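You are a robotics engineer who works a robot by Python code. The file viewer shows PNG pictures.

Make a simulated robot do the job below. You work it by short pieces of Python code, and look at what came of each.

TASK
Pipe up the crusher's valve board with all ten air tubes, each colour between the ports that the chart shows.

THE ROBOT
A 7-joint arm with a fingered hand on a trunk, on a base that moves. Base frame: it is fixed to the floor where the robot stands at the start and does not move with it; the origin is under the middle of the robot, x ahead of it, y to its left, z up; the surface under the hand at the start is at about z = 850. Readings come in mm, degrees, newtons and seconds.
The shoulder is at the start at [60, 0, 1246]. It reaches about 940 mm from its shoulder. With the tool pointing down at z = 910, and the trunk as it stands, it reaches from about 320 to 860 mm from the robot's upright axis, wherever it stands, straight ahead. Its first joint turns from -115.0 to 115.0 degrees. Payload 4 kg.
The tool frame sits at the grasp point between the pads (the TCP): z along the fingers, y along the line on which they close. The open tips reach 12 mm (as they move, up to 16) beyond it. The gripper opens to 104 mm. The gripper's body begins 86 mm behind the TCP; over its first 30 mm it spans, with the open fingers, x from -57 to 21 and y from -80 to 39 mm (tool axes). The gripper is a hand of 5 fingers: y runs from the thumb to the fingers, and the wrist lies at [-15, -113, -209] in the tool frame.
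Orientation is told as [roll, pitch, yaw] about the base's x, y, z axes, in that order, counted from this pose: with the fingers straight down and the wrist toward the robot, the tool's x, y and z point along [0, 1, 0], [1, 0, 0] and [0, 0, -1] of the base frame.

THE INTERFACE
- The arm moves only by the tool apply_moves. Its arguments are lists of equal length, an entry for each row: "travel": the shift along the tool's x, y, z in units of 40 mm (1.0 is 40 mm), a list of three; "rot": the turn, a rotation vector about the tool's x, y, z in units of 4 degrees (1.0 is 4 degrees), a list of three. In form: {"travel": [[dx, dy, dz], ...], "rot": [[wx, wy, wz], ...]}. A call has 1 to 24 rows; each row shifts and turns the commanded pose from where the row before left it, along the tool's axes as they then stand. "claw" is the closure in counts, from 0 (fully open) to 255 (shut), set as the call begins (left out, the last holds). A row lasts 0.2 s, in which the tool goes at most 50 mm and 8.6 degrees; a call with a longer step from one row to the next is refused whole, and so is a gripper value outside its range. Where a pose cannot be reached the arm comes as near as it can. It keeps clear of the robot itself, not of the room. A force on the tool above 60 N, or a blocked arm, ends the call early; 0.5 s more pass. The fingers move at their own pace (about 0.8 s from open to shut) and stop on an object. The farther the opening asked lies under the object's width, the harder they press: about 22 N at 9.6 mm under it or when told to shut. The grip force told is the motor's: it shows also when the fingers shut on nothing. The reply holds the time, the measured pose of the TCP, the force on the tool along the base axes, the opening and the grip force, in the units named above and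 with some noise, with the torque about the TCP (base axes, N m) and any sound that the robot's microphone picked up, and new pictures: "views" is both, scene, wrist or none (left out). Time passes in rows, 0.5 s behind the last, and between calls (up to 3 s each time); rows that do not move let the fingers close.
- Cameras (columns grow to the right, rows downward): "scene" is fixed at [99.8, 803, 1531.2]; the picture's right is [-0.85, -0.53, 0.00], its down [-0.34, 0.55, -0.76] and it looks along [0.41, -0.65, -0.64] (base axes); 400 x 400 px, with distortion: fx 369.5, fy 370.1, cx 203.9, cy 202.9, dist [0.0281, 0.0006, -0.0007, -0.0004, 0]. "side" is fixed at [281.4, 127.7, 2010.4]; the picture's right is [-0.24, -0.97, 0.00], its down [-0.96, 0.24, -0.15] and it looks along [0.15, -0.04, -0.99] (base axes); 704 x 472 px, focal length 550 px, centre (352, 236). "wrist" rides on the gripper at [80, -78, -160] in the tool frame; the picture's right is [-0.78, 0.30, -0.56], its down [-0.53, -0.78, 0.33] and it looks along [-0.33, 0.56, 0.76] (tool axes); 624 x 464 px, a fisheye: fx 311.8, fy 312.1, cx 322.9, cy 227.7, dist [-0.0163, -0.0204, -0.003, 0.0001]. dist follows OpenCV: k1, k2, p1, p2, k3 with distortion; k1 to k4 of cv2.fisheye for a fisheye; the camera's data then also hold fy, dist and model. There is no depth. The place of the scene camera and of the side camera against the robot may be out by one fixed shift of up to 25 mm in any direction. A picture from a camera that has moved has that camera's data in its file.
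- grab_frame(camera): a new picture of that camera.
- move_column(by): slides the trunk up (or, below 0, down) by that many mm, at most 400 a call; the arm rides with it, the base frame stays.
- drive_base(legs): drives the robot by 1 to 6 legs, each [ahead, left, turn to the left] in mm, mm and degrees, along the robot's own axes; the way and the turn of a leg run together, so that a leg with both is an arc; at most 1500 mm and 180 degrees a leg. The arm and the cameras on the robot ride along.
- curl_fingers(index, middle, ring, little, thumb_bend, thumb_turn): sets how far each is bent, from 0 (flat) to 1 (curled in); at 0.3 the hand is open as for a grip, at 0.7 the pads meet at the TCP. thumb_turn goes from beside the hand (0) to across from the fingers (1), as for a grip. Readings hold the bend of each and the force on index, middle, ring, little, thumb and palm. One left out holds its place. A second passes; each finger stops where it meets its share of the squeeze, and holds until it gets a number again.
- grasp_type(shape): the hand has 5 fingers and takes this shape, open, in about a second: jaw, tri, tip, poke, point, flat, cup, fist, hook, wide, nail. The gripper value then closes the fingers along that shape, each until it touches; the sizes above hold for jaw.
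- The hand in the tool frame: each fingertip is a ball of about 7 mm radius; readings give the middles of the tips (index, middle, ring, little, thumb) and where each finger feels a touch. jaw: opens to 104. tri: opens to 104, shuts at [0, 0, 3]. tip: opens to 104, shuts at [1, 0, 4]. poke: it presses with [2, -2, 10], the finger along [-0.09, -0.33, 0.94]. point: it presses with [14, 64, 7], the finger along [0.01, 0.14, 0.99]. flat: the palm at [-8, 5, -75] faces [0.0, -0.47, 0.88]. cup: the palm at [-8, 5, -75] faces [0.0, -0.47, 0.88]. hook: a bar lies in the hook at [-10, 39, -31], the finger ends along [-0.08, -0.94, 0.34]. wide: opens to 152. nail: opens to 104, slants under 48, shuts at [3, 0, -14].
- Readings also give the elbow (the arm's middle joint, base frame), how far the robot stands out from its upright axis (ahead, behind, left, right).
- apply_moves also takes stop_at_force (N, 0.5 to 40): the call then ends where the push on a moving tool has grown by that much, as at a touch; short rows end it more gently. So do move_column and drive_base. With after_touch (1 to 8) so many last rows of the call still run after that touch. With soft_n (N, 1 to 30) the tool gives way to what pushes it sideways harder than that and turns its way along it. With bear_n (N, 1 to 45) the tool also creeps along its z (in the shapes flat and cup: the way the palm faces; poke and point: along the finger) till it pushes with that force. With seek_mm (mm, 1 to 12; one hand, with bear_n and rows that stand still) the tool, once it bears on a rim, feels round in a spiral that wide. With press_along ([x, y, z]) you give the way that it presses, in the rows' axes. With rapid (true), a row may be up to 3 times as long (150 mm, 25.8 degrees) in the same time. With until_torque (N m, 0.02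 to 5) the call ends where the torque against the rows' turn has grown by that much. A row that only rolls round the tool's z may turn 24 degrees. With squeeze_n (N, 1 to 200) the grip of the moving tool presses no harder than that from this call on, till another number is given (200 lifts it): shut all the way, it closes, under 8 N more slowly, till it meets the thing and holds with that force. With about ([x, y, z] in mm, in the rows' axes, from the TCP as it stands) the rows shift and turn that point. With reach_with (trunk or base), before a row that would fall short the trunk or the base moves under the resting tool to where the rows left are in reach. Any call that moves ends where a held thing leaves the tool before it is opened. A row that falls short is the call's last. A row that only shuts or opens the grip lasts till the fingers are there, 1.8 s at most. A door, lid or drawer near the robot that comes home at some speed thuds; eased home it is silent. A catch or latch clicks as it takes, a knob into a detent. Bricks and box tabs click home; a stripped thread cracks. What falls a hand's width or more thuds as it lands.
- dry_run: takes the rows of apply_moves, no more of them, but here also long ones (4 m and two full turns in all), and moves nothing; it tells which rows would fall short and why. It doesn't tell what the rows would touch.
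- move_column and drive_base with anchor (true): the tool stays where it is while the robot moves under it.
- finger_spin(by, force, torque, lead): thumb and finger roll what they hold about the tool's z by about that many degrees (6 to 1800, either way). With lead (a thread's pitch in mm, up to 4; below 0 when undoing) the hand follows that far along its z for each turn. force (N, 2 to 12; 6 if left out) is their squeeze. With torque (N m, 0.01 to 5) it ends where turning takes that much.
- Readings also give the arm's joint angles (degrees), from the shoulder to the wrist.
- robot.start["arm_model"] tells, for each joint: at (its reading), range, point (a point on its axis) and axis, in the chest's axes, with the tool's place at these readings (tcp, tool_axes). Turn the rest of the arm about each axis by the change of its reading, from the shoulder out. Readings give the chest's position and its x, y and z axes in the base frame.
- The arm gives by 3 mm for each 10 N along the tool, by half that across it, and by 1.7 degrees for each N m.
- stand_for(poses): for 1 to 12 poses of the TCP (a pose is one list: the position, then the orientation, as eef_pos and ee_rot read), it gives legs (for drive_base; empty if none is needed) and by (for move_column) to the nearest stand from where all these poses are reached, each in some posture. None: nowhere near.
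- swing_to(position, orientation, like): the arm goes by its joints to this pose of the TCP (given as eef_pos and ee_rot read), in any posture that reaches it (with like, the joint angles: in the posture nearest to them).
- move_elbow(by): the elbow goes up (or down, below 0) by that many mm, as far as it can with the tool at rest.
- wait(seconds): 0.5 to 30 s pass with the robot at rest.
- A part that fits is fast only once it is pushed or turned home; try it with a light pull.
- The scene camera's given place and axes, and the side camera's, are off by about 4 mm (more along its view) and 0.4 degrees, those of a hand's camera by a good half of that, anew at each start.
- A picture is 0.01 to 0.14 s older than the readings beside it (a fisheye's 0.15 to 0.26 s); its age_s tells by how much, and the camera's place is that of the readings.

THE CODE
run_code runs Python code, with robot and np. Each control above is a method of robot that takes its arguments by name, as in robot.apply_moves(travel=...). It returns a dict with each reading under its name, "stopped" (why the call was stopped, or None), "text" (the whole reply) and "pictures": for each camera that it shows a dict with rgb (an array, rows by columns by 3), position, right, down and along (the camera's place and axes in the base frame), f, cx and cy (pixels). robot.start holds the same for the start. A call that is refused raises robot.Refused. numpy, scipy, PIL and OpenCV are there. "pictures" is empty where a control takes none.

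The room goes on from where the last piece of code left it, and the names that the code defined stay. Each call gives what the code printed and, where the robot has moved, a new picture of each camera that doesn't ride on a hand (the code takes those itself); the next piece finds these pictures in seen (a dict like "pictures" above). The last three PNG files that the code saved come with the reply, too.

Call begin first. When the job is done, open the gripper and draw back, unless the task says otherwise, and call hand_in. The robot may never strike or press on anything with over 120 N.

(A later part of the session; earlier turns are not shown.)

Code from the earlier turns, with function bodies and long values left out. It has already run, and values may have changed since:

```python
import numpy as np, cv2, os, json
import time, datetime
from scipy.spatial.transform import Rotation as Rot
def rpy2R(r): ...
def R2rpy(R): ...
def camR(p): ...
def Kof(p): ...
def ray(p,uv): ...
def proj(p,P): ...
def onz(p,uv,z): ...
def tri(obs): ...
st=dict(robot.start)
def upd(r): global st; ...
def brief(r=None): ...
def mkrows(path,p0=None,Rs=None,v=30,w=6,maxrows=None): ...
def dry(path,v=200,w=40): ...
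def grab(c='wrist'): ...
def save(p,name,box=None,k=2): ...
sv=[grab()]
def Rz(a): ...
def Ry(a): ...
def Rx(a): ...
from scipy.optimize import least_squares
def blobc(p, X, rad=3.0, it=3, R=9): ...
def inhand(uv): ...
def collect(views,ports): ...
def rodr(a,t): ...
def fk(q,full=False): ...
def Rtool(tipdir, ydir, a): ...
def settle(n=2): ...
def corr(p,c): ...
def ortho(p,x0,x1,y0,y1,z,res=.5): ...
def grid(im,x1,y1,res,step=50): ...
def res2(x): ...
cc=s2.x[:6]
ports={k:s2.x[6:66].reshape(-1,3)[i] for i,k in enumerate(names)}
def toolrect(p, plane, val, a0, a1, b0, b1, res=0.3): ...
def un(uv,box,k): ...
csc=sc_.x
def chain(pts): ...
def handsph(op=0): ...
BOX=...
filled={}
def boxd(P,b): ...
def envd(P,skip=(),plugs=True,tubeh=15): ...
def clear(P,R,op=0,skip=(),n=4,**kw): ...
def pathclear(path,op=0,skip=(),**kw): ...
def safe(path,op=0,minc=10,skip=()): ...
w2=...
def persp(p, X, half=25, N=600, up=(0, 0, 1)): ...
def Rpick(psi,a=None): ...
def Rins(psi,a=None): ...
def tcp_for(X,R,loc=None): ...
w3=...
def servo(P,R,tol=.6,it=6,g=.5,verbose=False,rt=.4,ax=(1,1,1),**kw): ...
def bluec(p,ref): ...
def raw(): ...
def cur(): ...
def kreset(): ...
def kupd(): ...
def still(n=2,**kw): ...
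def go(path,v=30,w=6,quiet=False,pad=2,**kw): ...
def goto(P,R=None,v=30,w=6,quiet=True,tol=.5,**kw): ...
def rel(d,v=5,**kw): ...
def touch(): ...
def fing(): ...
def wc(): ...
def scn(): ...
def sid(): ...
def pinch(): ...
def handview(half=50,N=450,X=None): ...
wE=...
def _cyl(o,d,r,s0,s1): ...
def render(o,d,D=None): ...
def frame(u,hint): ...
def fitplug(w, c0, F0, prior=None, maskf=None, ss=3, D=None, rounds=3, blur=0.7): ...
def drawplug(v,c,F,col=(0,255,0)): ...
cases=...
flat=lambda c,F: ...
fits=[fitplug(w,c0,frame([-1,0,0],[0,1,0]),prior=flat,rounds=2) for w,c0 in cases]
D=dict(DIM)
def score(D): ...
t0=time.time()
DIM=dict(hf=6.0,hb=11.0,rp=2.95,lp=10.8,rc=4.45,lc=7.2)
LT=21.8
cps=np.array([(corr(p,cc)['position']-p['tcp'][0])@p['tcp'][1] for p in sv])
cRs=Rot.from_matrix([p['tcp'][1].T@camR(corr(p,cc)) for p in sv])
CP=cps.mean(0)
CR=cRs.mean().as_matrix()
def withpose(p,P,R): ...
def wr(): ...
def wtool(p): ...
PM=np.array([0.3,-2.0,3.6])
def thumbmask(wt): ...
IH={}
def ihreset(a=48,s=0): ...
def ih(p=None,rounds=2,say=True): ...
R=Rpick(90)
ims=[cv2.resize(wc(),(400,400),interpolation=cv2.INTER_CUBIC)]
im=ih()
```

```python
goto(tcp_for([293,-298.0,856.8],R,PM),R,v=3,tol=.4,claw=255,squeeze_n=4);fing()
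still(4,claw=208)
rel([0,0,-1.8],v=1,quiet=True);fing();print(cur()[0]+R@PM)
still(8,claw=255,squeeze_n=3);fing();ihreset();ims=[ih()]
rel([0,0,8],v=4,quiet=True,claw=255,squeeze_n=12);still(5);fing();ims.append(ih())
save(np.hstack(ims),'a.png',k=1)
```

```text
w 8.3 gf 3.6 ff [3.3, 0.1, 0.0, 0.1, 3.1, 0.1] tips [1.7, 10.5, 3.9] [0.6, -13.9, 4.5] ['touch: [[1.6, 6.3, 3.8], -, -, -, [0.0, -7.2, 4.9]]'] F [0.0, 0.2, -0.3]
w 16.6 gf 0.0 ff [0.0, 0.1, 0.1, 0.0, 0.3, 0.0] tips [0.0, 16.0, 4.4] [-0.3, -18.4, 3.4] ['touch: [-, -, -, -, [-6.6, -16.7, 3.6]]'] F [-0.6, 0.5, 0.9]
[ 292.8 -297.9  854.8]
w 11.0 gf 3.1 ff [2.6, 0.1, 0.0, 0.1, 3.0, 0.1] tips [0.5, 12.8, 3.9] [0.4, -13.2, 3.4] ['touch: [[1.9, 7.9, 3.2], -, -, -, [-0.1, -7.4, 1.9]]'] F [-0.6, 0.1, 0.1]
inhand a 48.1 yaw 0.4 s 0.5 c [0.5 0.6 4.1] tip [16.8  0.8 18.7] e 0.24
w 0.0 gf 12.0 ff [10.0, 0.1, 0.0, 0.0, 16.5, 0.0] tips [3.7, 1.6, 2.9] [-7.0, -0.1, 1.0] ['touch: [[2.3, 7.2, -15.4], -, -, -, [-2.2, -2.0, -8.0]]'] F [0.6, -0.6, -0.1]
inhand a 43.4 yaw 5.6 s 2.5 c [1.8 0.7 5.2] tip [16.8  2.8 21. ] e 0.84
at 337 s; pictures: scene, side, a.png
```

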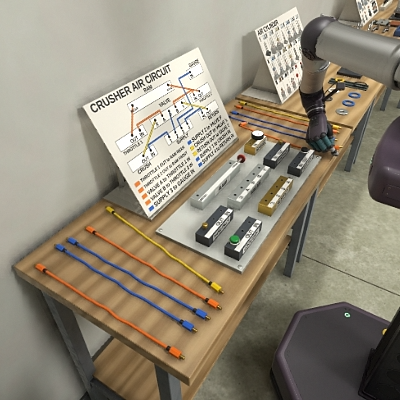

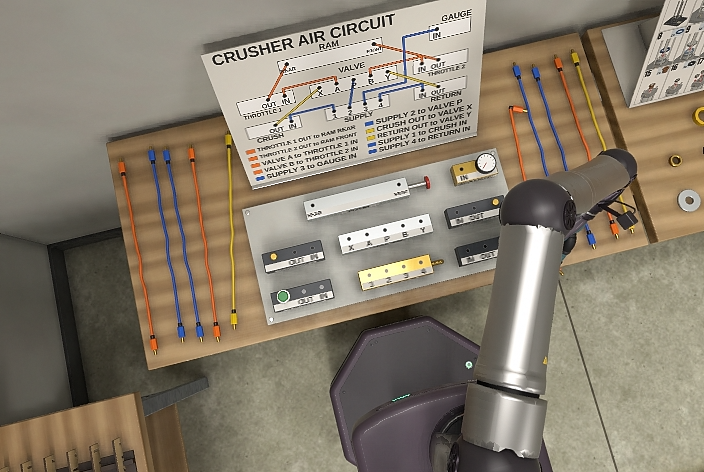

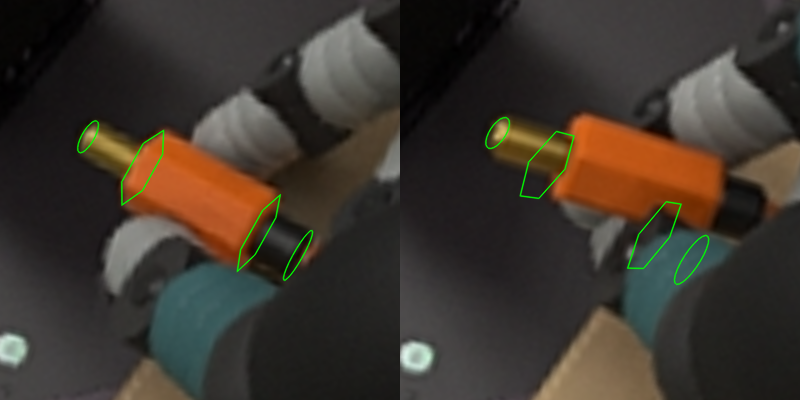

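```python
rel([0,0,-7],v=2,quiet=True);still(3,claw=255,squeeze_n=3);still(5,claw=205);fing()
goto(tcp_for([330,-305,895],R),R,v=8)
upd(robot.grasp_type(shape='tri'))
for c in (150,205,225):
    still(4,claw=c);print(c,st['fingertips'],st['gripper_width'],st['bend'])
still(3,claw=205)
w=wr();save(w,'a.png',box=(200,180,440,380),k=4)
c,F,e=fitplug(w,[294,-298,856],frame([-1,0,0],[0,1,0]),prior=lambda c,F:np.array([(c[2]-856)/.3]));print(c,F[:,2]*100,e)
save(drawplug(persp(w,c,32,400),c,F),'b.png',k=1)
```

```text
w 19.2 gf 0.1 ff [0.0, 0.0, 0.1, 0.0, 0.0, 0.1] tips [0.2, 16.4, 3.8] [-0.2, -18.6, 3.3] [] F [-0.5, -0.1, -0.1]
150 [[7.4, 27.6, 4.4], [-9.2, 28.8, 4.5], [-24.9, -6.1, -54.9], [-36.5, -7.5, -62.2], [0.0, -30.5, 3.5]] 42.9 [0.54, 0.53, 0.95, 0.96, 0.54, 1.0]
205 [[8.4, 16.0, 4.2], [-8.4, 16.9, 4.5], [-24.9, -6.1, -54.9], [-36.9, -7.5, -60.7], [-0.3, -17.5, 2.9]] 20.9 [0.62, 0.62, 0.95, 0.96, 0.62, 1.0]
225 [[8.1, 12.7, 3.8], [-9.7, 14.2, 3.1], [-24.9, -6.1, -54.9], [-36.9, -8.6, -62.1], [-0.9, -14.3, 3.5]] 14.7 [0.65, 0.65, 0.95, 0.96, 0.64, 1.0]
[ 292.3 -292.   855.7] [-100.     1.9    1.1] 0.3075559383694034
at 353 s; pictures: scene, side, a.png, b.png
```

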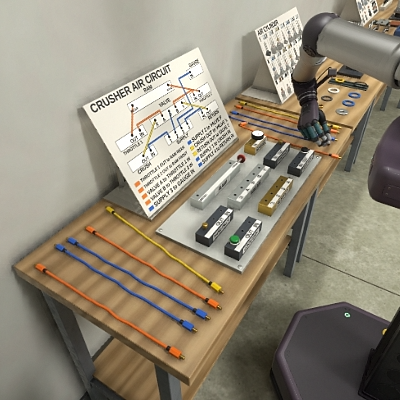

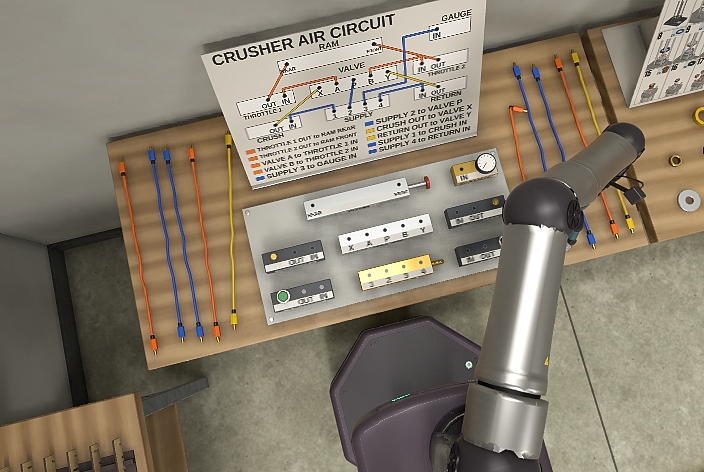

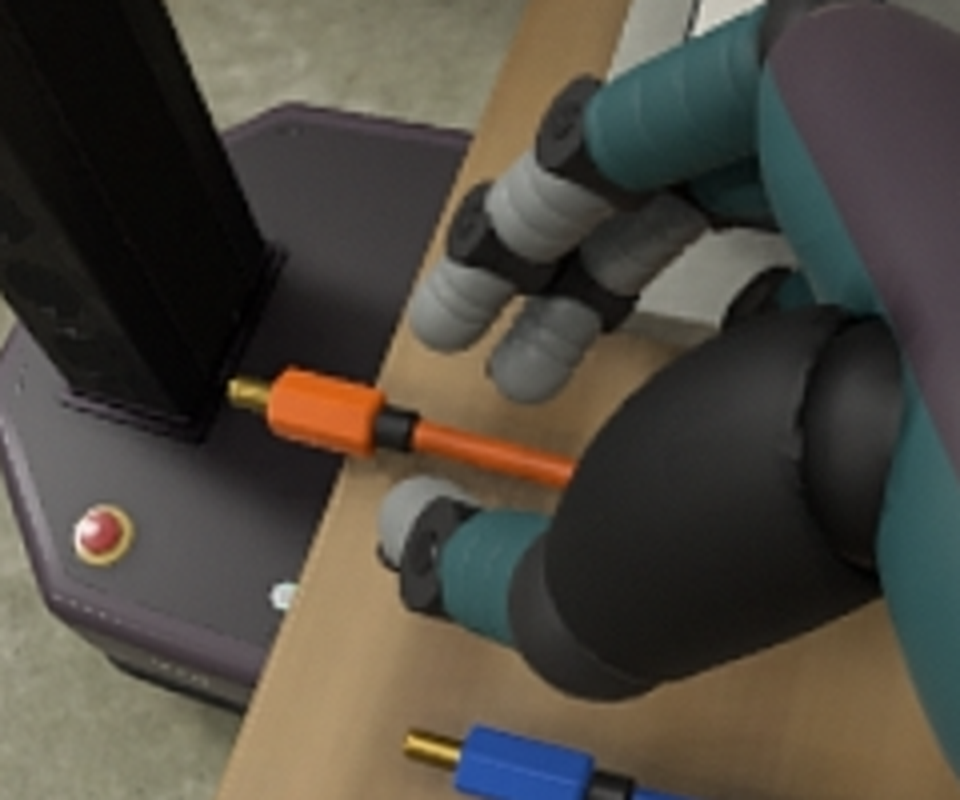

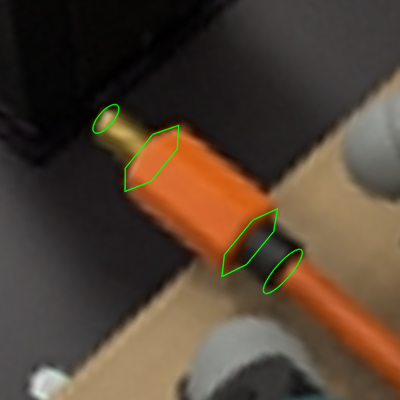

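```python
TM=np.array([-0.2,-0.8,3.7])
R=rpy2R([0,0,90])
goto(tcp_for([293,-292,880],R,TM),R,v=10)
goto(tcp_for([293,-292,859.5],R,TM),R,v=3);fing()
still(8,claw=255,squeeze_n=3);fing();ims=[wc()]
rel([-14,0,0],v=3,quiet=True);fing();ims.append(wc())
still(4,claw=205);ims.append(wc())
R=Rpick(90)
rel([0,0,25],v=8,quiet=True);goto(tcp_for([315,-300,885],R,TM),R,v=10)
w=wr()
c,F,e=fitplug(w,[279,-292,854],frame([-1,0,-.1],[0,1,0]));print(c,F[:,2]*100,e)
save(np.hstack([cv2.resize(i,(400,400),interpolation=cv2.INTER_CUBIC) for i in ims]+[drawplug(persp(w,c,40,400),c,F)]),'b.png',k=1)
```

```text
w 21.7 gf 0.0 ff [0.1, 0.1, 0.0, 0.0, 0.1, 0.1] tips [8.9, 16.6, 3.4] [-0.1, -17.8, 3.5] [] F [0.1, -0.4, -0.3]
w 5.4 gf 2.7 ff [1.9, 1.6, 0.0, 0.0, 3.3, 0.1] tips [8.3, 9.1, 4.0] [-0.1, -12.8, 3.4] ['touch: [[7.7, 3.8, 7.8], [-9.1, 5.3, 7.4], -, -, [0.6, -6.9, 6.4]]'] F [-0.6, 1.4, 2.1]
w 2.8 gf 2.9 ff [0.0, 0.7, 0.0, 0.0, 0.6, 0.0] tips [8.1, 4.4, 3.8] [0.9, -7.0, 1.4] ['touch: [-, [-9.0, 3.5, 9.8], -, -, [1.2, -3.8, 6.1]]'] F [-0.7, 0.8, 1.3]
[ 279.5 -293.5  851.9] [-99.6   8.4  -4.4] 0.2542819613785092
at 368 s; pictures: scene, side, b.png
```

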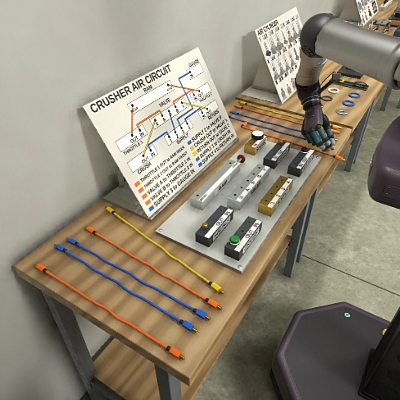

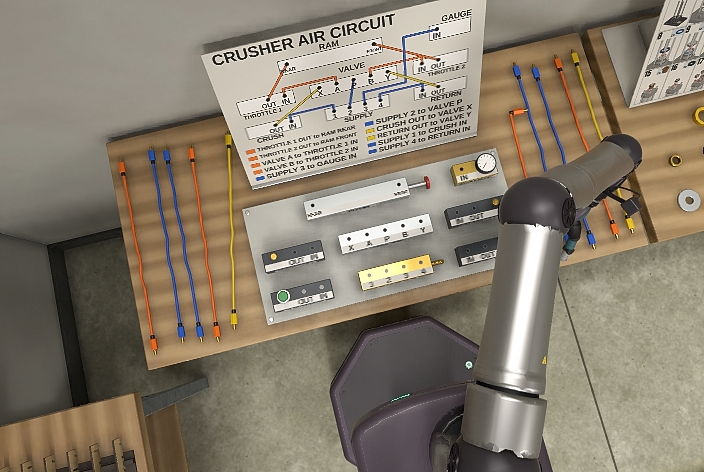

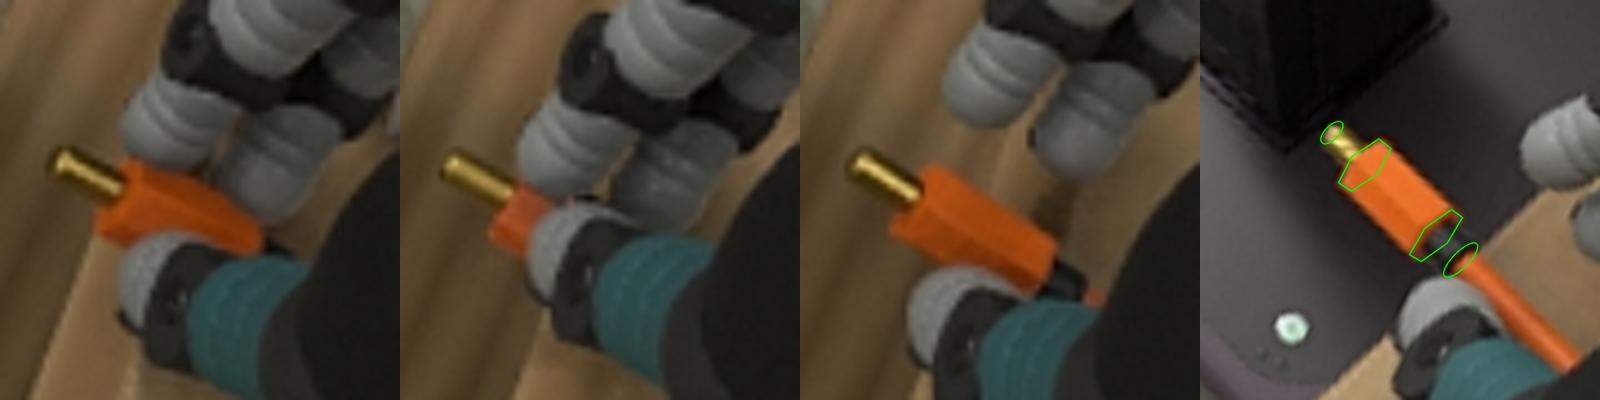

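```python
SHAPE='tri'
def handsph(op=0):
    o=op/2;t=SHAPE=='tri'
    S={'index':chain([((8.3 if t else 0,12+o,4),7),((9 if t else 2,23+o*.85,-11),8),((10 if t else 4,33+o*.6,-34),9),((11,32,-82),10)]),
    'thumb':chain([((0,-13-o,3),7),((1,-22-o*.8,-16),8),((3,-33-o*.5,-50),11),((8,-30,-90),13)]),
    'mid':chain([((-9,12+o,4),7),((-9.5,25+o*.85,-10),8),((-10,36+o*.6,-33),9),((-11,33,-84),10)]) if t else chain([((-9,-3,-47),7),((-10,6,-30),8),((-12,34,-29),9),((-11,33,-84),10)]),
    'curl':chain([((-25,-8,-56),7),((-27,-2,-38),7.5),((-30,27,-35),8.5),((-31,28,-84),10)])+chain([((-37,-8,-62),7),((-42,-4,-46),7),((-46,15,-45),7.5),((-48,20,-84),9)]),
    'palm':sum([chain([((x,22,-92),14),((x*.6-6,-55,-125),16)]) for x in (8,-10,-28,-44)],[]),
    'wrist':chain([((-15,-64,-143),37),((-15,-113,-209),44)]),
    'cam':chain([((20,-80,-168),8),((80,-84,-168),8)])+[np.array([87,-86,-172,23.])]}
    return np.vstack(list(S.values())),np.array(sum([[k]*len(v) for k,v in S.items()],[]))
BOX['table']=(300,798,-1500,561,600,850)
u=F[:,2].copy();R=Rtool(u,[0,1,0],52);X=c.copy();PM=TM.copy()
P=tcp_for(X,R,TM);print(R2rpy(R),clear(P,R,op=8))
goto(P+[-8,0,25],R,v=10);goto(P+[-4,0,0],R,v=4);goto(P,R,v=2,tol=.4);fing()
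ihreset(52);ims=[ih()]
still(8,claw=255,squeeze_n=3);fing();ims.append(ih())
rel([0,0,8],v=4,quiet=True,claw=255,squeeze_n=10);still(5);fing();ims.append(ih())
save(np.hstack(ims),'a.png',k=1)
```

```text
[35.5 -0.2 85.2] [(-0.7, 'mid', 'table'), (6.6, 'curl', 'plate'), (7.5, 'curl', 'table'), (12.4, 'thumb', 'table')]
w 21.2 gf 0.0 ff [0.2, 3.3, 0.0, 0.0, 0.0, 0.1] tips [7.6, 17.0, 4.0] [0.7, -17.1, 3.1] ['touch: [-, [-13.5, 31.8, -4.2], -, -, -]'] F [-2.2, 0.4, 3.1]
inhand a 50.0 yaw -0.1 s -0.9 c [-0.7 -0.6  2.9] tip [16.  -0.7 17. ] e 0.18
w 7.3 gf 2.2 ff [1.4, 3.5, 0.1, 0.0, 3.4, 0.0] tips [9.0, 10.8, 3.8] [-0.4, -13.1, 3.9] ['touch: [[6.6, 5.8, 5.0], [-7.4, 4.6, 2.5], -, -, [-1.3, -6.4, 5.1]]'] F [-0.3, 1.6, 1.4]
inhand a 47.7 yaw -0.4 s -0.6 c [-0.5 -0.5  3.2] tip [15.6 -0.6 17.9] e 0.28
w 5.3 gf 6.8 ff [3.4, 4.1, 0.0, 0.1, 7.0, 0.0] tips [8.5, 9.9, 3.6] [-0.5, -11.7, 2.9] ['touch: [[7.8, 6.4, 6.2], [-6.8, 4.7, 1.8], -, -, [-0.7, -6.9, 4.6]]'] F [-0.2, 0.3, -0.3]
inhand a 44.3 yaw -0.3 s -0.6 c [-0.6 -0.6  3.2] tip [14.6 -0.7 18.8] e 0.30
at 377 s; pictures: scene, side, a.png
```

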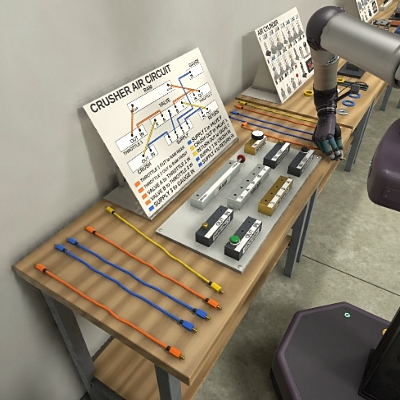

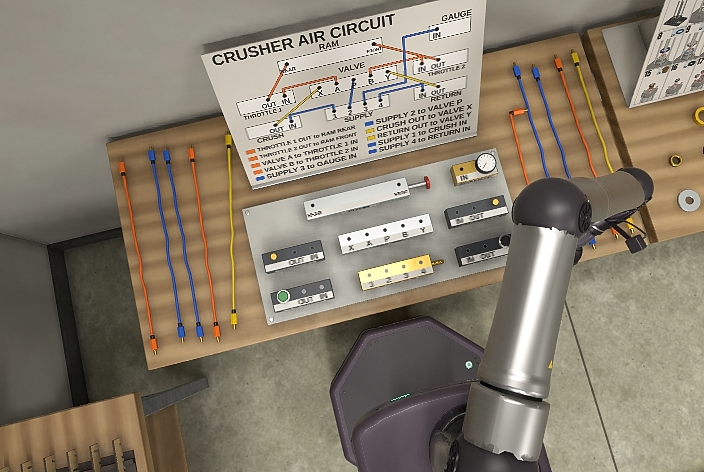

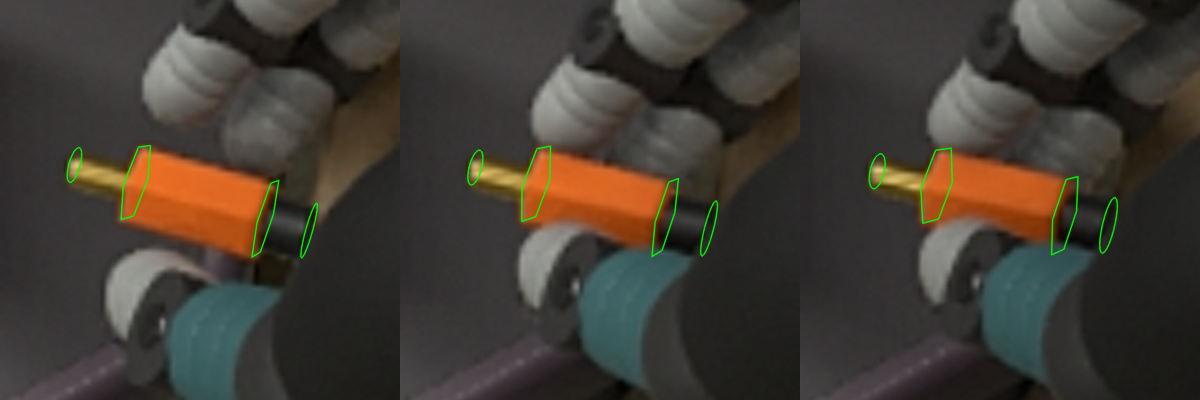

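```python
still(5,claw=255,squeeze_n=16);fing();ims=[ih()]
def Rfor(u,psi,down=(0,0,-1)):
    # tool orientation that puts in-hand axis u along 'down', tool y as near as possible to heading psi
    Ft=frame(u,[0,1,0]);Fw=frame(down,[np.cos(np.radians(psi)),np.sin(np.radians(psi)),0]);return Fw@Ft.T
Ri=Rfor(IH['u'],110);Pi=ports['T2OUT']+[0,0,35]-Ri@IH['tip']
path=[([310,-290,910],R),([370,-250,960],rpy2R([0,0,100])),(Pi+[-10,-15,15],Ri),(Pi,Ri)]
print(clear(Pi-[0,0,40],Ri))
if safe(path[1:],minc=5):
    go(path,v=20,w=6);fing();ims.append(ih());print(st['joint angles'])
    upd(robot.wait(seconds=4));fing();ims.append(ih())
save(np.hstack(ims),'a.png',k=1);save(IH['p'],'b.png',k=1.5)
```

```text
w 5.5 gf 10.9 ff [6.6, 4.4, 0.1, 0.1, 10.0, 0.0] tips [9.0, 10.0, 4.0] [-1.3, -11.5, 3.4] ['touch: [[7.2, 6.0, 4.5], [-6.0, 5.9, 1.1], -, -, [-0.8, -6.2, 2.2]]'] F [-0.3, -0.1, -0.6]
inhand a 37.7 yaw -4.6 s -0.9 c [-0.5  0.6  2.9] tip [12.8 -1.1 20.1] e 0.55
[(4.4, 'index', 't2'), (7.6, 'thumb', 'k2'), (8.3, 'thumb', 't2'), (15.0, 'mid', 't2')]
t 384.2 pos [456.0, -169.2, 951.4] rot [-37.8, -4.7, 109.9] F [0.2, -0.6, -1.2] T [0.0, 0.03, 0.02] w 5.5 ff [6.7, 4.2, 0.0, 0.1, 9.5, 0.1] stop None ['mean force: [0.34, 0.58, -0.53]', 'touch: [[8.6, 5.8, 4.9], [-5.9, 4.0, 1.4], -, -, [-0.6, -4.7, 1.5]]', "joints allow a turn about the tool's z of: [220.0, -170.0]"]
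w 5.5 gf 11.7 ff [6.7, 4.2, 0.0, 0.1, 9.5, 0.1] tips [9.0, 10.0, 4.0] [-0.8, -10.3, 1.4] ['touch: [[8.6, 5.8, 4.9], [-5.9, 4.0, 1.4], -, -, [-0.6, -4.7, 1.5]]'] F [0.2, -0.6, -1.2]
inhand a 31.5 yaw -4.3 s 0.1 c [-0.9  1.9  4.4] tip [10.5  0.3 22.9] e 0.33
[31.3, 60.5, -18.3, 93.5, -117.3, -80.5, -29.4]
w 5.5 gf 11.1 ff [6.8, 4.3, 0.0, 0.0, 9.5, 0.1] tips [9.0, 10.0, 4.0] [-0.8, -10.3, 1.4] ['touch: [[7.8, 5.5, 4.3], [-5.4, 4.7, 1.3], -, -, [0.2, -4.4, 2.3]]'] F [0.2, 0.3, 1.3]
inhand a 32.1 yaw -5.3 s -0.4 c [-0.4  1.6  3.7] tip [11.1 -0.4 22. ] e 0.29
at 388 s; pictures: scene, side, a.png, b.png
```

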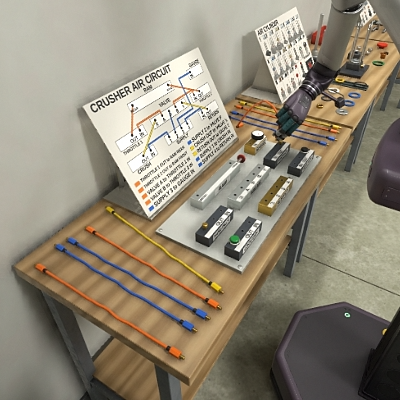

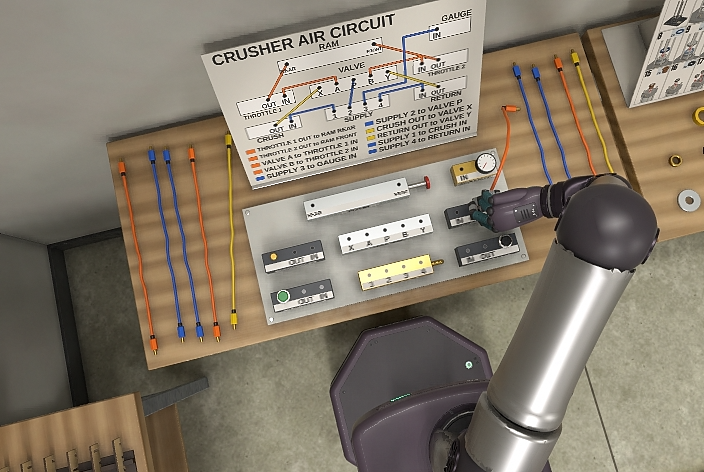

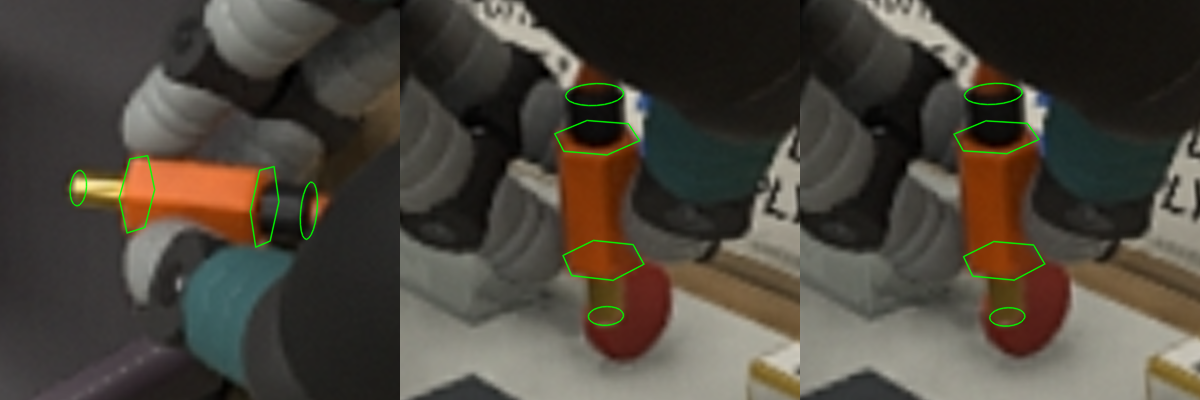

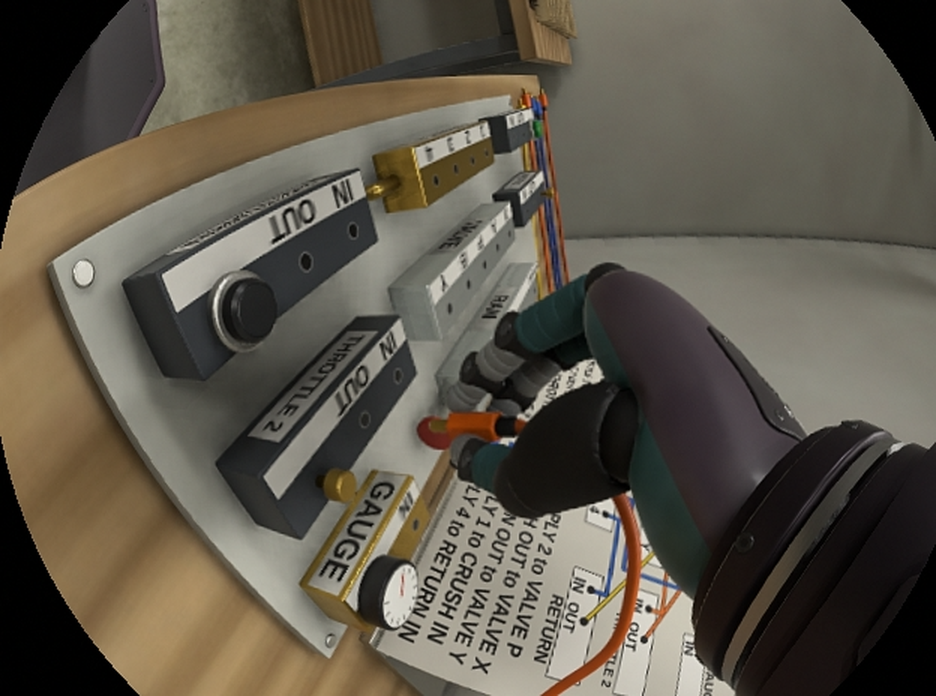

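```python
def occl(w,X,P,R):
    S,_=handsph();W=P+S[:,:3]@R.T;r=S[:,3]+2
    if IH.get('held',True):
        ax=np.array([P+R@(IH['c']+IH['F'][:,2]*s) for s in np.arange(-18,22,3.)]);W=np.vstack([W,ax]);r=np.r_[r,np.where(np.arange(-18,22,3.)>13,3,7)]
    d=X-w['position'];L=np.linalg.norm(d);d/=L;t=(W-w['position'])@d
    dist=np.linalg.norm(W-w['position']-t[:,None]*d,axis=1)
    return np.any((dist<r+3)&(t>35)&(t<L))
def locate(p,say=False):
    P,R=cur()
    for it in range(2):
        w=withpose(p,P,R);ob=[]
        for k,X in ports.items():
            if k in filled: continue
            d=w['position']-X;L=np.linalg.norm(d);uv=proj(w,X)[0]
            if L>380 or d[2]/L<.2 or np.hypot(uv[0]-p['cx'],uv[1]-p['cy'])>295 or occl(w,X,P,R): continue
            b=blobc(w,X,R=8 if it==0 else 6)
            if b is None or b[1]<14: continue
            ob.append((k,b[0]))
        if len(ob)<2: print('locate: few ports',len(ob));return cur()
        P0,R0_=cur();XX=np.array([ports[k] for k,_ in ob]);UV=np.array([u for _,u in ob])
        f=lambda x:np.r_[((proj(withpose(p,P0+x[:3],Rot.from_rotvec(x[3:],degrees=True).as_matrix()@R0_),XX)-UV)/.25).ravel(),x/[1.2,1.2,1.2,.2,.2,.2]]
        s=least_squares(f,np.zeros(6),loss='cauchy',f_scale=1.5);P=P0+s.x[:3];R=Rot.from_rotvec(s.x[3:],degrees=True).as_matrix()@R0_
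    e=np.linalg.norm(s.fun[:-6].reshape(-1,2),axis=1)*.25
    if say: print('locate',s.x[:3],np.round(s.x[3:],2).tolist(),{k:round(float(v),1) for (k,_),v in zip(ob,e)})
    return P,R
def measure(port,say=True):
    p=grab();im=ih(p,say=False);P,R=locate(p,say);tip=P+R@IH['tip'];u=R@IH['u']
    IH.update(P=P,R=R,err=tip-ports[port],uw=u)
    print('a %.1f yaw %.1f s %.1f e %.2f | tip-port %s tilt %s'%(IH['a'],IH['yaw'],IH['s'],IH['e'],IH['err'],np.degrees(u[:2])))
    w=withpose(p,P,R);X=ports[port];v=persp(w,(tip+X)/2+[0,0,10],28,420);v['rgb']=drawplug(v,P+R@IH['c'],R@IH['F'])
    t=np.linspace(0,2*np.pi,24);im=v['rgb'];cv2.polylines(im,[np.round(proj(v,X+5*np.c_[np.cos(t),np.sin(t),0*t])*16).astype(np.int32)],True,(255,255,0),1,cv2.LINE_AA,4)
    return im
def align(port,h,psi=None,rot=True,off=(0,0),**kw):
    # move so that the measured tip stands h above the port
    Pc,Rc=cur();P,R=IH['P'],IH['R']
    if rot:
        if psi is None:
            ax=np.cross(IH['uw'],[0,0,-1]);Rn=Rot.from_rotvec(ax/max(np.linalg.norm(ax),1e-9)*np.arcsin(np.linalg.norm(ax))).as_matrix()@R
        else: Rn=Rfor(IH['u'],psi)
    else: Rn=R
    Pn=ports[port]+[off[0],off[1],h]-Rn@IH['tip']
    return go([(Pc+Pn-P,Rn@R.T@Rc)],v=8,w=3,quiet=True,**kw)
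ims=[measure('T2OUT')];align('T2OUT',12);ims.append(measure('T2OUT'));align('T2OUT',4);ims.append(measure('T2OUT'));fing()
save(np.hstack(ims),'a.png',k=1)
```

```text
locate [-1.5  1.5  0.3] [-0.4, -0.12, -0.17] {'GIN': 0.3, 'P': 0.3, 'B': 0.2, 'Y': 0.3, 'T2IN': 0.2, 'T2OUT': 0.0, 'S2': 0.3, 'S3': 0.3, 'S4': 0.2, 'RIN': 0.2, 'ROUT': 0.2}
a 32.1 yaw -5.3 s -0.4 e 0.31 | tip-port [ 1.6  2.3 35.2] tilt [5.6 0.8]
locate [-1.9  0.9  1.3] [-0.1, -0.46, -0.22] {'GIN': 0.4, 'P': 0.4, 'B': 0.2, 'Y': 0.3, 'T2IN': 0.2, 'T2OUT': 0.1, 'S2': 0.5, 'S3': 0.2, 'S4': 0.1, 'RIN': 0.3, 'ROUT': 0.1}
a 32.4 yaw -4.4 s -0.4 e 0.36 | tip-port [-0.9  0.6 13.2] tilt [-0.1  1. ]
locate [-1.   1.   1.9] [-0.01, -0.11, -0.25] {'GIN': 0.2, 'P': 0.0, 'B': 0.1, 'Y': 0.3, 'S2': 0.2, 'S3': 0.3, 'S4': 0.2, 'RIN': 0.2, 'ROUT': 0.0}
a 31.1 yaw -4.5 s -0.1 e 0.30 | tip-port [1.  0.3 4. ] tilt [0.9 0.3]
w 5.5 gf 11.2 ff [6.9, 4.3, 0.0, 0.1, 9.4, 0.0] tips [9.0, 10.0, 4.0] [-0.8, -10.3, 1.4] ['touch: [[7.9, 5.9, 6.0], [-6.6, 3.9, 0.6], -, -, [0.2, -5.0, 1.8]]'] F [0.3, -0.4, -1.3]
at 390 s; pictures: scene, side, a.png
```

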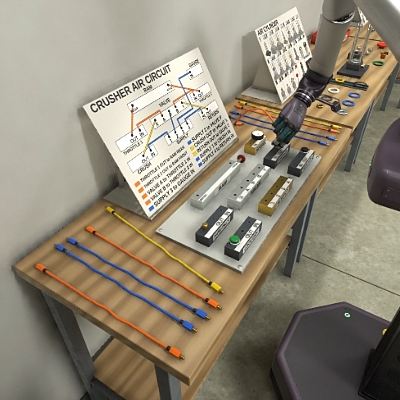

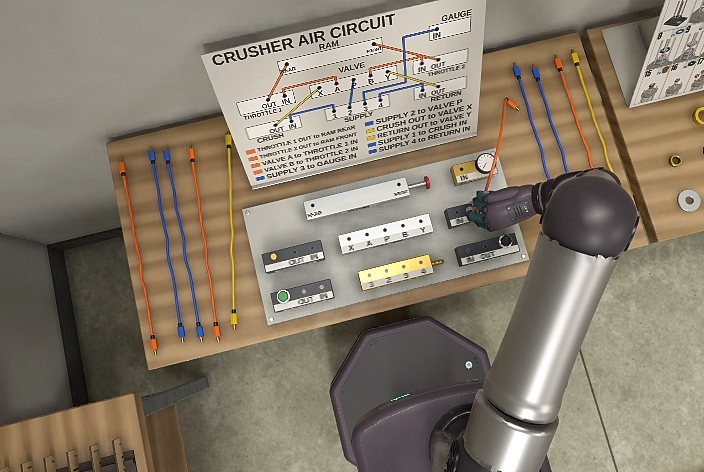

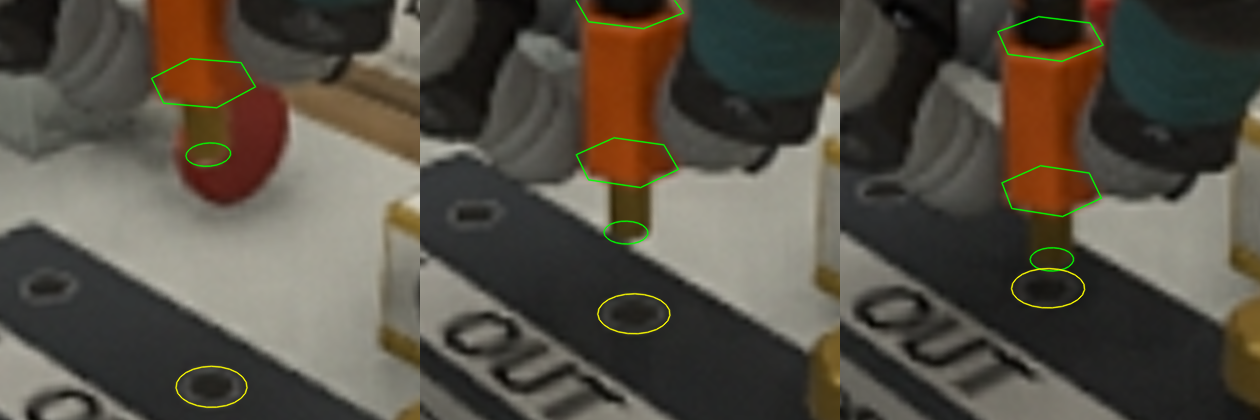

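```python
def mf():
    l=[l for l in st['text'].split('\n') if l.startswith('mean force')]
    return np.array(json.loads(l[0].split(':')[1])) if l else np.array(st['contact_force'])
def snd(): return [l for l in st['text'].split('\n') if 'sound' in l.lower() or 'click' in l.lower() or 'heard' in l.lower()]
align('T2OUT',2,rot=False,off=(.3,0));ims=[measure('T2OUT',False)]
for i in range(6):
    rel([0,0,-1.5],v=1.5,quiet=True,pad=3);print(i,mf(),snd(),st['finger forces'])
    if i in (1,3) : ims.append(measure('T2OUT',False))
    if mf()[2]>4: break
ims.append(measure('T2OUT',False));fing()
save(np.hstack(ims),'a.png',k=.9)
```

```text
a 30.7 yaw -5.0 s -0.1 e 0.33 | tip-port [ 0.2 -0.1  0.7] tilt [ 1.4 -0.2]
0 [ 0.1 -0.1 -0.3] [] [6.7, 4.4, 0.0, 0.1, 9.3, 0.0]
1 [ 0.3  0.1 -0.5] [] [6.7, 4.4, 0.0, 0.0, 9.5, 0.1]
a 30.9 yaw -4.7 s -0.0 e 0.30 | tip-port [ 0.3  0.3 -2.1] tilt [ 1.  -0.1]
2 [0.5 0.5 3.2] [] [9.1, 7.0, 0.0, 0.0, 14.5, 0.1]
3 [1.  0.7 2.3] [] [9.7, 7.3, 0.0, 0.1, 15.0, 0.0]
a 23.3 yaw -3.3 s -1.3 e 0.36 | tip-port [ 2.2  2.5 -3.4] tilt [7.9 3.8]
4 [0.5 1.9 4.5] [] [10.0, 7.7, 0.0, 0.1, 14.9, 0.0]
a 22.1 yaw -2.7 s -2.0 e 0.43 | tip-port [ 2.1  2.2 -3.8] tilt [8.8 4.7]
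w 5.7 gf 15.9 ff [10.0, 7.7, 0.0, 0.1, 14.9, 0.0] tips [8.8, 11.1, 3.6] [-0.6, -9.2, 2.1] ['touch: [[6.5, 6.8, 4.6], [-5.7, 4.6, 0.6], -, -, [-0.6, -3.8, 2.5]]'] F [1.0, 1.7, 5.5]
at 396 s; pictures: scene, side, a.png
```

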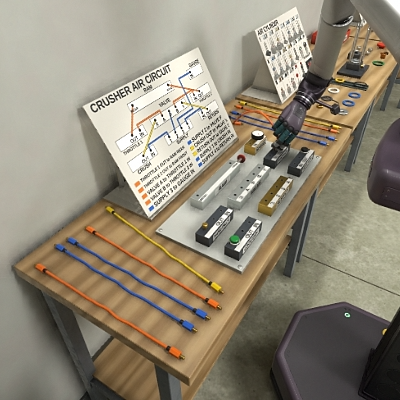

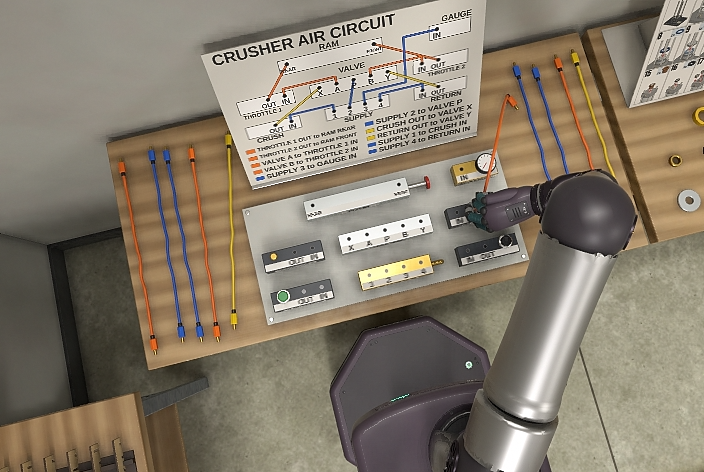

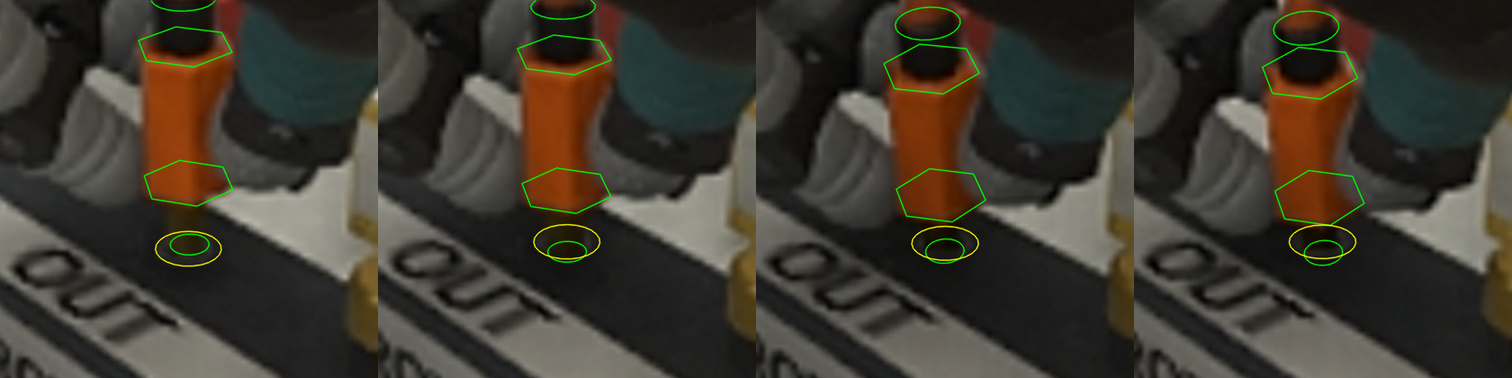

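```python
def bright(im,g=.55): return (255*(im/255.)**g).astype(np.uint8)
def avgframes(n=3,cam='wrist'):
    ps=[grab(cam) for i in range(n)];p=ps[0];p['rgb']=np.mean([q['rgb'] for q in ps],0).round().astype(np.uint8);return p
p=avgframes(4);w=withpose(p,IH['P'],IH['R'])
a=bright(persp(w,ports['T2OUT']+[0,0,8],22,600)['rgb'],.5)
b=bright(persp(corr(avgframes(3,'scene'),csc),ports['T2OUT']+[0,0,30],70,600)['rgb'],.7)
save(np.hstack([a,b]),'a.png',k=1);print(st['text'])
```

```text
clock: 395.7
eef_pos: [455.6, -170.0, 911.1]
ee_rot: [-31.9, -4.3, 109.5]
contact_force: [1.0, 1.7, 5.5]
mean force: [0.54, 1.86, 4.52]
wrist_torque: [0.04, 0.02, 0.01]
gripper_width: 5.7
gripper_force: 15.9
shape: tri
bend: [0.67, 0.7, 1.0, 1.0, 0.67, 1.0]
finger forces: [10.0, 7.7, 0.0, 0.1, 14.9, 0.0]
fingertips: [[8.8, 11.1, 3.6], [-8.7, 7.5, 3.6], [-25.1, -5.5, -65.8], [-37.5, -6.3, -71.2], [-0.6, -9.2, 2.1]]
touch: [[6.5, 6.8, 4.6], [-5.7, 4.6, 0.6], -, -, [-0.6, -3.8, 2.5]]
joint angles: [29.1, 65.7, -19.1, 89.5, -117.5, -77.8, -25.3]
elbow: [340.0, -155.3, 1388.2]
joints allow a turn about the tool's z of: [360.0, -170.0]
trunk travel left (down, up): [-822.0, 168.0]
robot x, y, heading: [-1.9, 1.9, 0.3]
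stands out: [477.0, 276.0, 276.0, 379.0]
chest position: [1.4, -0.3, 1242.0]
chest axes: [[1.0, 0.0, -0.0013], [0.0, 1.0, 0.0002], [0.0013, -0.0002, 1.0]]
at 396 s; pictures: a.png
```

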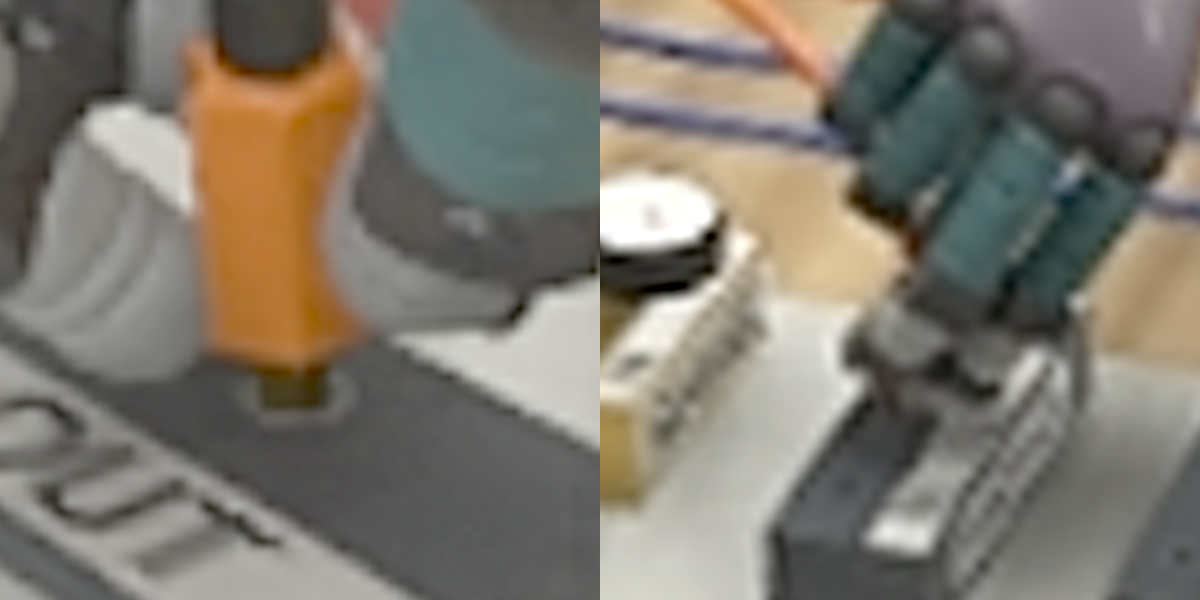

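```python
def upright(port,frac=1.,dz=0,**kw):
    Pc,Rc=cur();ax=np.cross(IH['uw'],[0,0,-1]);Q=Rot.from_rotvec(ax*frac).as_matrix()
    X=ports[port]+[0,0,-2]+(Pc-IH['P'])
    return go([(X+Q@(Pc-X)+[0,0,dz],Q@Rc)],v=2,w=2,quiet=True,pad=3,**kw)
upright('T2OUT',.9);print(mf(),snd());ims=[bright(measure('T2OUT',False))]
for i in range(5):
    rel([0,0,-1.2],v=1.2,quiet=True,pad=3);print(i,mf(),snd(),st['finger forces'],touch())
    if i in (1,) : ims.append(bright(measure('T2OUT',False)))
    if mf()[2]>11: break
ims.append(bright(measure('T2OUT',False)));fing()
save(np.hstack(ims),'a.png',k=1)
```

```text
[1.6 0.4 3.1] []
a 23.3 yaw -2.9 s -1.1 e 0.47 | tip-port [ 2.   2.9 -6.3] tilt [-0.1  0. ]
0 [1.  1.3 4.2] [] [10.0, 7.6, 0.0, 0.1, 15.0, 0.1] ['touch: [[7.0, 6.5, 5.0], [-6.1, 4.5, 1.0], -, -, [-1.3, -4.5, 2.4]]']
1 [0.5 1.3 5.6] [] [10.5, 7.6, 0.0, 0.0, 15.0, 0.0] ['touch: [[7.4, 6.4, 4.9], [-6.5, 3.7, 1.2], -, -, [-0.6, -3.9, 2.0]]']
a 23.7 yaw -3.0 s -0.9 e 0.43 | tip-port [ 2.2  2.8 -7.5] tilt [-0.5 -0.3]
2 [0.9 1.  6.6] [] [10.0, 7.6, 0.1, 0.1, 15.8, 0.1] ['touch: [[7.0, 6.6, 4.9], [-5.6, 4.1, 0.6], -, -, [-2.1, -4.2, 2.3]]']
3 [0.4 1.4 9.2] [] [12.6, 7.7, 0.0, 0.0, 15.8, 0.0] ['touch: [[8.5, 7.8, 5.9], [-6.0, 4.1, 0.9], -, -, [-1.2, -3.9, 1.7]]']
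4 [ 0.   1.6 12.4] [] [15.4, 7.8, 0.0, 0.0, 16.0, 0.1] ['touch: [[9.0, 9.0, 6.7], [-6.5, 4.4, 1.0], -, -, [-1.6, -4.5, 2.6]]']
a 25.7 yaw -3.2 s -0.7 e 0.44 | tip-port [ 1.8  4.1 -9.5] tilt [-2.4 -1.2]
w 6.0 gf 16.2 ff [15.4, 7.8, 0.0, 0.0, 16.0, 0.1] tips [8.8, 11.1, 3.6] [-1.3, -7.9, 2.7] ['touch: [[9.0, 9.0, 6.7], [-6.5, 4.4, 1.0], -, -, [-1.6, -4.5, 2.6]]'] F [0.3, 1.0, 12.9]
at 402 s; pictures: scene, side, a.png
```

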